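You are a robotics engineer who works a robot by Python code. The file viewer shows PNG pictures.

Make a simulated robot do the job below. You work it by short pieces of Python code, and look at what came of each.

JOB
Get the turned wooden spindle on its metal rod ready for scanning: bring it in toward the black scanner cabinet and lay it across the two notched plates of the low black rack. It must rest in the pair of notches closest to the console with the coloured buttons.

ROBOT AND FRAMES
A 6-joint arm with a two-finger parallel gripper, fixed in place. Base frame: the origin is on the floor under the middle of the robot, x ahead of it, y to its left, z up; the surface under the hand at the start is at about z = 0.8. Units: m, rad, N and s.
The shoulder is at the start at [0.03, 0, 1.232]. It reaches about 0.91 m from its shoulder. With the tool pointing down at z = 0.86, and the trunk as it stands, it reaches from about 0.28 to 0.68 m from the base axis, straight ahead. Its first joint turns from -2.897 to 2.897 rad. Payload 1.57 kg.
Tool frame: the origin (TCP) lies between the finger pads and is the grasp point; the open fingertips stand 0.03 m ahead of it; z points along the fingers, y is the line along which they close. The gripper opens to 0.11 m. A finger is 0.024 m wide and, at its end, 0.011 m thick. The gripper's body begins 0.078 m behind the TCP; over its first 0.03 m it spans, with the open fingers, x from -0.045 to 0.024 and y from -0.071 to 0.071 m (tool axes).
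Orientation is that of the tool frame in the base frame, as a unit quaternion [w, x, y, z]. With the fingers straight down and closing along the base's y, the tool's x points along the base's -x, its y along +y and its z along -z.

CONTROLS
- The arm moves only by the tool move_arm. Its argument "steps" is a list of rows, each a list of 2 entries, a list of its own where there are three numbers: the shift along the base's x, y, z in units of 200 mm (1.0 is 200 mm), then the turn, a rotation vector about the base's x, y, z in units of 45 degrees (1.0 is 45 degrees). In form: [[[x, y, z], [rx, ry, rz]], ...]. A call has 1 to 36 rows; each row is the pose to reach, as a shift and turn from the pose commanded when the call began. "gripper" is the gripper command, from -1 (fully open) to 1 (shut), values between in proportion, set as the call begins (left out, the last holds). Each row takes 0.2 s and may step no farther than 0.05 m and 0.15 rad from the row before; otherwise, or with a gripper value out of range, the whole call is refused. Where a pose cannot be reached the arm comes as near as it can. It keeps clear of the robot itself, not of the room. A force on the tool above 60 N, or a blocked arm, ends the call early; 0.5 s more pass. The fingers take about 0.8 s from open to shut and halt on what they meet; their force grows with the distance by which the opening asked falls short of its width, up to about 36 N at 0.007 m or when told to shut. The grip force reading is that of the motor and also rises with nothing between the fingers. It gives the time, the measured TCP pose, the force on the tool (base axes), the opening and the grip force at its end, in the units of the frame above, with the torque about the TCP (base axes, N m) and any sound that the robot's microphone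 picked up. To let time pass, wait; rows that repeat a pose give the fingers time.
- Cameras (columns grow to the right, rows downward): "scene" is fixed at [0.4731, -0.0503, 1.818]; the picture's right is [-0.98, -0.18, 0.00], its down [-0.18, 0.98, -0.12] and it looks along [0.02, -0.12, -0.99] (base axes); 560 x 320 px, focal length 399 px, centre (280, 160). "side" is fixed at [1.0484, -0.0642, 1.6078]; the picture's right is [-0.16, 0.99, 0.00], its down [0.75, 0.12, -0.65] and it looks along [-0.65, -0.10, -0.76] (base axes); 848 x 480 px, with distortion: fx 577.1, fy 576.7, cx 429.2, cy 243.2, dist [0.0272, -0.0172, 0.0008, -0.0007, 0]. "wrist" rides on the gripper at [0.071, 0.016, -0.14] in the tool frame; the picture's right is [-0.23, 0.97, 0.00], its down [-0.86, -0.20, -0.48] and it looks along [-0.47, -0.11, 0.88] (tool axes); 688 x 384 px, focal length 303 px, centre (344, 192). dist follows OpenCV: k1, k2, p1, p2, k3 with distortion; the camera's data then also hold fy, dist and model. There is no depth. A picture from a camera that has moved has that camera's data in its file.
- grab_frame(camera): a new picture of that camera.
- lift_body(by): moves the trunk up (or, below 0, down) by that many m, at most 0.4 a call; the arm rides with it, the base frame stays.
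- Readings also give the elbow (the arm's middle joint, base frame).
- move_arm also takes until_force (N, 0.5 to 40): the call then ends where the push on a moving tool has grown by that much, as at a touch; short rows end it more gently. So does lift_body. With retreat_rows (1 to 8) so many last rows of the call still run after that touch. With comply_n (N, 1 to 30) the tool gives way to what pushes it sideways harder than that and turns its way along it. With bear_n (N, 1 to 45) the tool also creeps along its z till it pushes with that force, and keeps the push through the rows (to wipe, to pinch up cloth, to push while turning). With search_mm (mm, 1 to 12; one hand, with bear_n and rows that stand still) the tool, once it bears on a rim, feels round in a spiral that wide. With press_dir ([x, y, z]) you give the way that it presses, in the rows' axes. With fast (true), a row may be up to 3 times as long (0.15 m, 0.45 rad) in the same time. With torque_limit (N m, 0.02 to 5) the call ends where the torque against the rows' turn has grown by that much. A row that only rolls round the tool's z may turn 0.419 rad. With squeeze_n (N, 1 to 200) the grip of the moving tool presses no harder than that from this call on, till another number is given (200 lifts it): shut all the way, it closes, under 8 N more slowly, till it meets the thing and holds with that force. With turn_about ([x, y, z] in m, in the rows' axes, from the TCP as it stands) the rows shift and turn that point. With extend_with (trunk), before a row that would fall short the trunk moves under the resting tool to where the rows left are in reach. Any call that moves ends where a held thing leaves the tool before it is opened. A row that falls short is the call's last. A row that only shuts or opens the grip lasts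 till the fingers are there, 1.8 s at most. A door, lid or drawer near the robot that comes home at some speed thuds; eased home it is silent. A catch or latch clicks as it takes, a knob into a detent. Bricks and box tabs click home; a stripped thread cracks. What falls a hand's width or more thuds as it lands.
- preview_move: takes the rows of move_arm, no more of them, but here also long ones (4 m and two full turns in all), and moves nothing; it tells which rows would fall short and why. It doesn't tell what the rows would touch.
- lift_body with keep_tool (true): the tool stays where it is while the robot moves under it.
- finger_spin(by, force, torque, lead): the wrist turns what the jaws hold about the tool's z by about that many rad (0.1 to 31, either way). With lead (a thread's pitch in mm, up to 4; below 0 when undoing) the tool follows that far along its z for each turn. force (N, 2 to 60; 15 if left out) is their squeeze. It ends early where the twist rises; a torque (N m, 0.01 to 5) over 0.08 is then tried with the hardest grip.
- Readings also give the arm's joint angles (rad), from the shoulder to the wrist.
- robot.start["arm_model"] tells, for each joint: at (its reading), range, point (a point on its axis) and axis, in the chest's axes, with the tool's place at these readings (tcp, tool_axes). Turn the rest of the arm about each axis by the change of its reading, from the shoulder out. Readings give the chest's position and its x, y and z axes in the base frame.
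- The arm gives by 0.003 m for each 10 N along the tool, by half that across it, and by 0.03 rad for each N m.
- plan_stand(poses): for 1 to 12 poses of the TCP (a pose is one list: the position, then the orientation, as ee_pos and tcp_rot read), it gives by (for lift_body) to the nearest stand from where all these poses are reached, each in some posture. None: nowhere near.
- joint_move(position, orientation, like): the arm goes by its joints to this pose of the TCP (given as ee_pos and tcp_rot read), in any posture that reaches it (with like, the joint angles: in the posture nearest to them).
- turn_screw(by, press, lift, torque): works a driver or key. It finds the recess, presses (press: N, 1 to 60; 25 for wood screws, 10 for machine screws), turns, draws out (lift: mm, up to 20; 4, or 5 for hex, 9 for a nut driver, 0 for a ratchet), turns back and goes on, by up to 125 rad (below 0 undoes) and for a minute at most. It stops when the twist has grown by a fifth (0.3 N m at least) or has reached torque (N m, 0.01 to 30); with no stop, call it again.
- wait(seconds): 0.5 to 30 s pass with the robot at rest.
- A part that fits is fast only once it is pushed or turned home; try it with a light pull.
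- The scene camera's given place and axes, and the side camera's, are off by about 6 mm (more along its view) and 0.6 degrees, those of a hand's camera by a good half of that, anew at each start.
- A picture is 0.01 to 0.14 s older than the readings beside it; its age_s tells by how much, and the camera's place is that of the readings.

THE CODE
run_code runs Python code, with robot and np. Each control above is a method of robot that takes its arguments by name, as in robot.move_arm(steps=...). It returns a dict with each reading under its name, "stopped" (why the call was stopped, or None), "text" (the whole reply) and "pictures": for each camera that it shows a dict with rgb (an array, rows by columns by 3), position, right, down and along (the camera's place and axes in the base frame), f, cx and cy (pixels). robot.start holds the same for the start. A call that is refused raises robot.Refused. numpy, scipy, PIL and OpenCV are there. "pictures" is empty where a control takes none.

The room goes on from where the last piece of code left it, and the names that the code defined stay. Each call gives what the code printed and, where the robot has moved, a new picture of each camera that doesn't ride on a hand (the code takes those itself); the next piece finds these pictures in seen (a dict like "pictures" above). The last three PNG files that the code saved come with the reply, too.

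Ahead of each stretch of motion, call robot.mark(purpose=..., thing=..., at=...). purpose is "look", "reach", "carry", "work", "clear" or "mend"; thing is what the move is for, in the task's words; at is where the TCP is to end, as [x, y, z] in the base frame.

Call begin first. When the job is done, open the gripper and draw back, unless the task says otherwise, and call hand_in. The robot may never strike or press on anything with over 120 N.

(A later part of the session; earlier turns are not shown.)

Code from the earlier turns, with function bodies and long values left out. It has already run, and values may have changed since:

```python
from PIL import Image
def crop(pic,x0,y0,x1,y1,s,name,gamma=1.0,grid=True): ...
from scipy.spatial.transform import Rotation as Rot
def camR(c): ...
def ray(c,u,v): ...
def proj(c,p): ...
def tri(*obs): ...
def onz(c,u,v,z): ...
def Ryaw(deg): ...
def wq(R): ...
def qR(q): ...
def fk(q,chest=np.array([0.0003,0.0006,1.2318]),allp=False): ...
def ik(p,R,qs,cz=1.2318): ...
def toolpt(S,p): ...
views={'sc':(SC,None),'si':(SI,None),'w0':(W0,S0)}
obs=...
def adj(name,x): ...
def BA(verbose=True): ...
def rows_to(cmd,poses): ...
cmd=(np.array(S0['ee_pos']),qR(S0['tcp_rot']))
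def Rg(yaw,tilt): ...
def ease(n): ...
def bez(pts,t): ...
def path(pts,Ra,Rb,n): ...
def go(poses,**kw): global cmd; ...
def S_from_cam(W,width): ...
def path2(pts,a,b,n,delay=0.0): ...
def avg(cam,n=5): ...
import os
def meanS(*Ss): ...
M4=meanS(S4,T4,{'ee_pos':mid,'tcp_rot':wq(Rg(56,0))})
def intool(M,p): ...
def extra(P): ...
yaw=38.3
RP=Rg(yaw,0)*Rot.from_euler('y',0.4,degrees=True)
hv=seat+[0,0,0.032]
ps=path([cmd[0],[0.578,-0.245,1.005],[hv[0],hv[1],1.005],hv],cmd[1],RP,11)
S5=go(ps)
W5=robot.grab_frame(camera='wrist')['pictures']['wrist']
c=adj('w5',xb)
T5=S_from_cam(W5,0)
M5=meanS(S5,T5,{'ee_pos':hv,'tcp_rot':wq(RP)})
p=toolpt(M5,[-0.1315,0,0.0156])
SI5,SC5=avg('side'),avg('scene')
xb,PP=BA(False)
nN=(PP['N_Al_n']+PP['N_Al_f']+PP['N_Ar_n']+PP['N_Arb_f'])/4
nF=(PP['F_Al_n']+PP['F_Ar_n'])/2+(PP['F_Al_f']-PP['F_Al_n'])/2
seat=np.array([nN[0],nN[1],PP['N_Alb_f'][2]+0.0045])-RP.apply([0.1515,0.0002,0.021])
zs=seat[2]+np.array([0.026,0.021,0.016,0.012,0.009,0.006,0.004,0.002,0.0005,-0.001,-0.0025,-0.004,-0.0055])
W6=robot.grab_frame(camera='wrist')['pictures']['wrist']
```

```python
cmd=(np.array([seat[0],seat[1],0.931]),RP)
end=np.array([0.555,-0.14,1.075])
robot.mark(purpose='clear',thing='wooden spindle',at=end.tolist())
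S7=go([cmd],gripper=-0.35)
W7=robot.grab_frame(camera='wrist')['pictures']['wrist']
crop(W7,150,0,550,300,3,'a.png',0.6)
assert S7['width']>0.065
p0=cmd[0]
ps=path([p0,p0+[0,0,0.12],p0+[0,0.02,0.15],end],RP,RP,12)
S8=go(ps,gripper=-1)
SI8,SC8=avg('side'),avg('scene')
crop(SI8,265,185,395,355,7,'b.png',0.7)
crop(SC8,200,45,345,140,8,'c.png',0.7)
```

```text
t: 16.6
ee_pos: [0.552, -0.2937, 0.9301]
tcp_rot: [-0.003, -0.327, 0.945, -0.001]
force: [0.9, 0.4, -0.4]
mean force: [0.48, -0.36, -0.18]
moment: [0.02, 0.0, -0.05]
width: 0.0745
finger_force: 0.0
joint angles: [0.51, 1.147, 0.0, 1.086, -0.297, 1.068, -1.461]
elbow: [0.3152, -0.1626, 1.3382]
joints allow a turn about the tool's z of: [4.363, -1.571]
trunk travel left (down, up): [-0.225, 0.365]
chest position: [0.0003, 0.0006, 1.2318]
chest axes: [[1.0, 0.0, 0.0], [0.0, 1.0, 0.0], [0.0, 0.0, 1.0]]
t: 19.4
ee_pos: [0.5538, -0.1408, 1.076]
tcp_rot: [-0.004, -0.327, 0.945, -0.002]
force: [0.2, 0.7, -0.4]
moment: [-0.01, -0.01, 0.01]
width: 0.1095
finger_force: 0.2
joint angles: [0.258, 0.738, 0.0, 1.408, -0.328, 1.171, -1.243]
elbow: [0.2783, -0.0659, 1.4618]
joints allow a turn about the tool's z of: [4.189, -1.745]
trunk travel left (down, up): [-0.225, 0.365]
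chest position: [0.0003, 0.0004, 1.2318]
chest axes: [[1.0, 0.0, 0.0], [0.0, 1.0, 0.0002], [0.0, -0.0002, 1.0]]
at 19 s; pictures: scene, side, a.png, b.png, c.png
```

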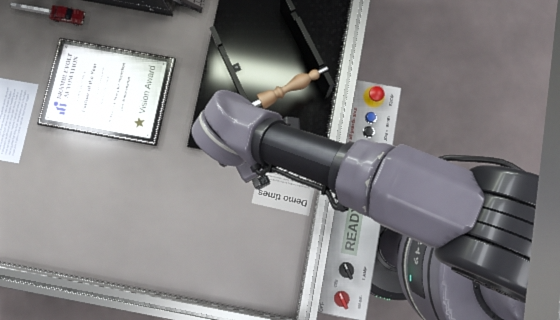

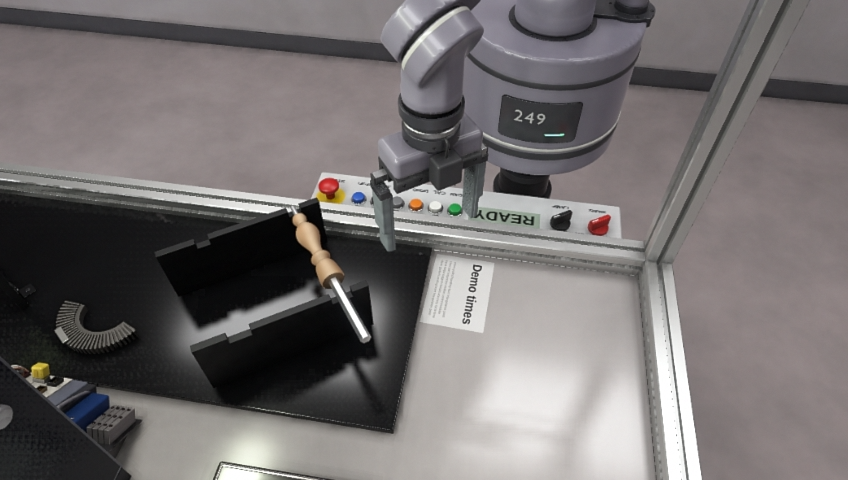

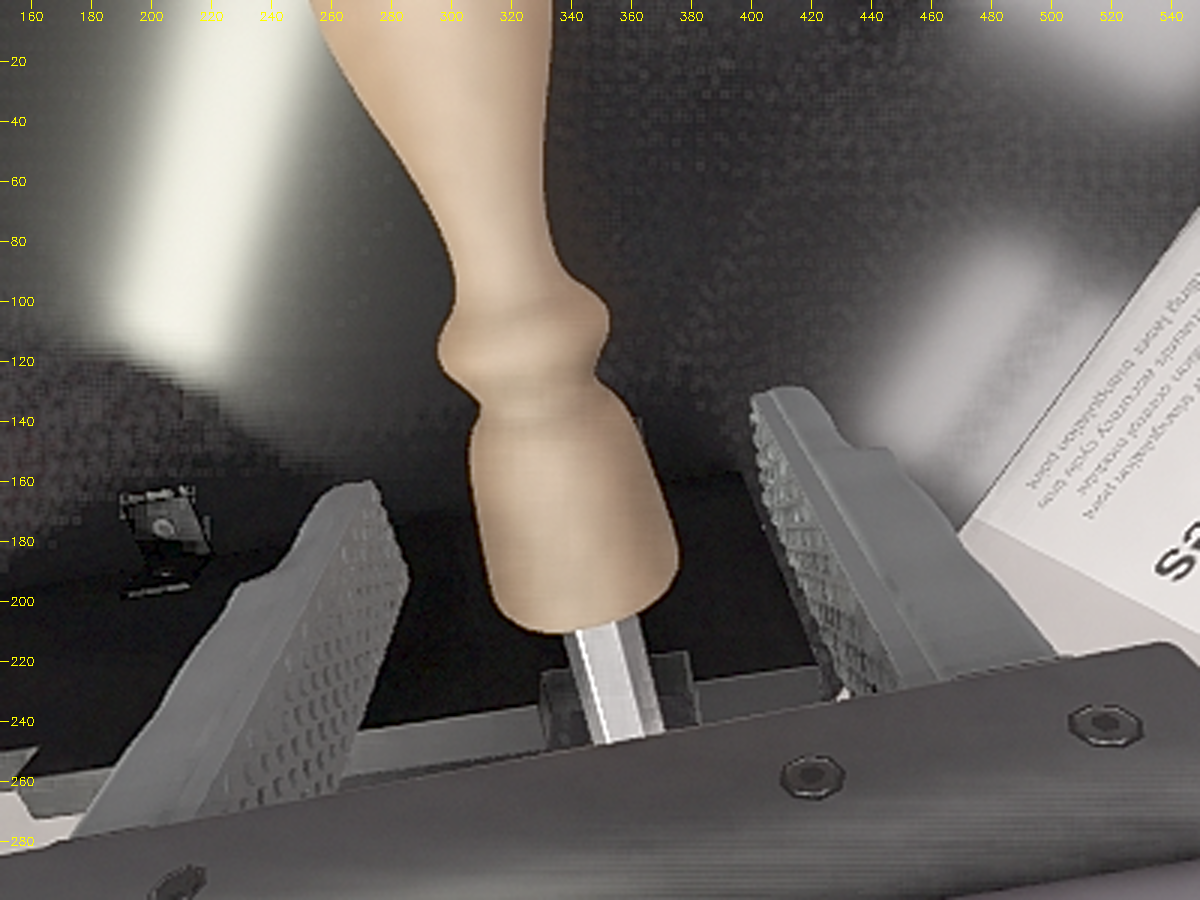

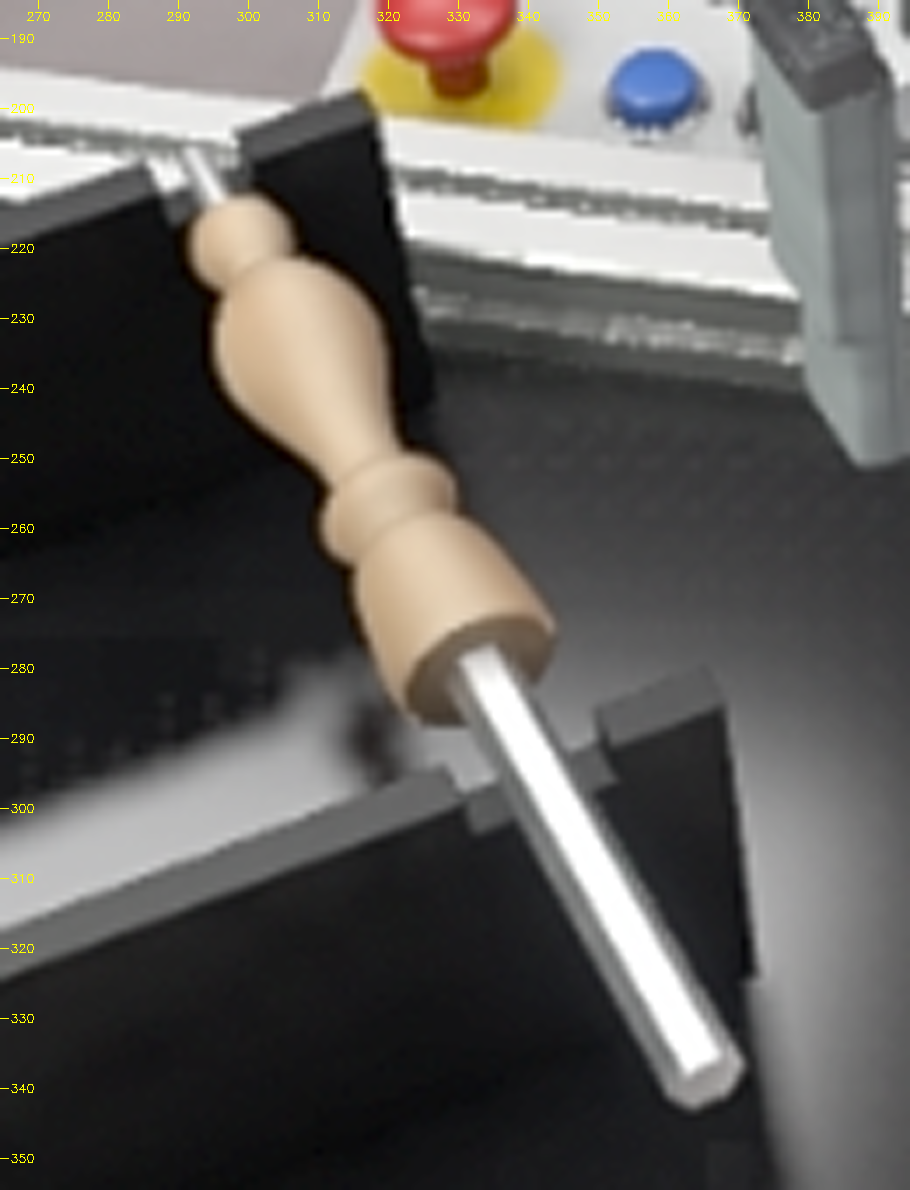

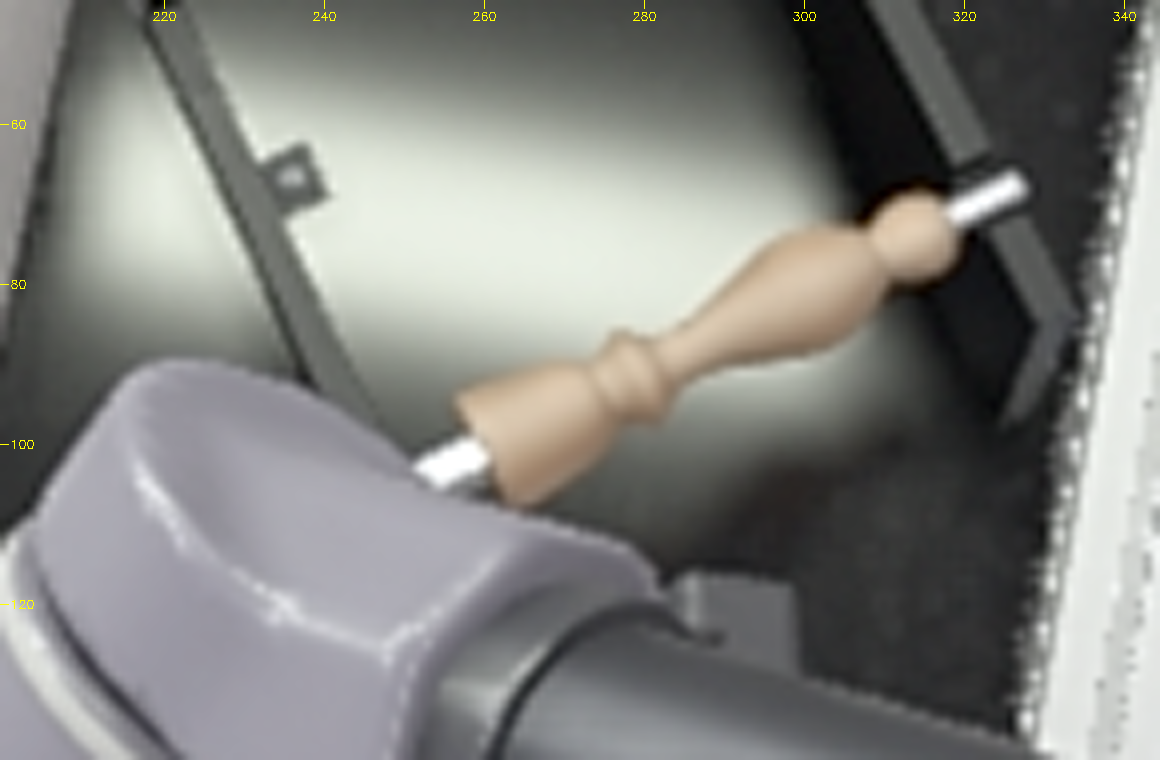

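Request:
hand_in()

```text
Handed in.
```

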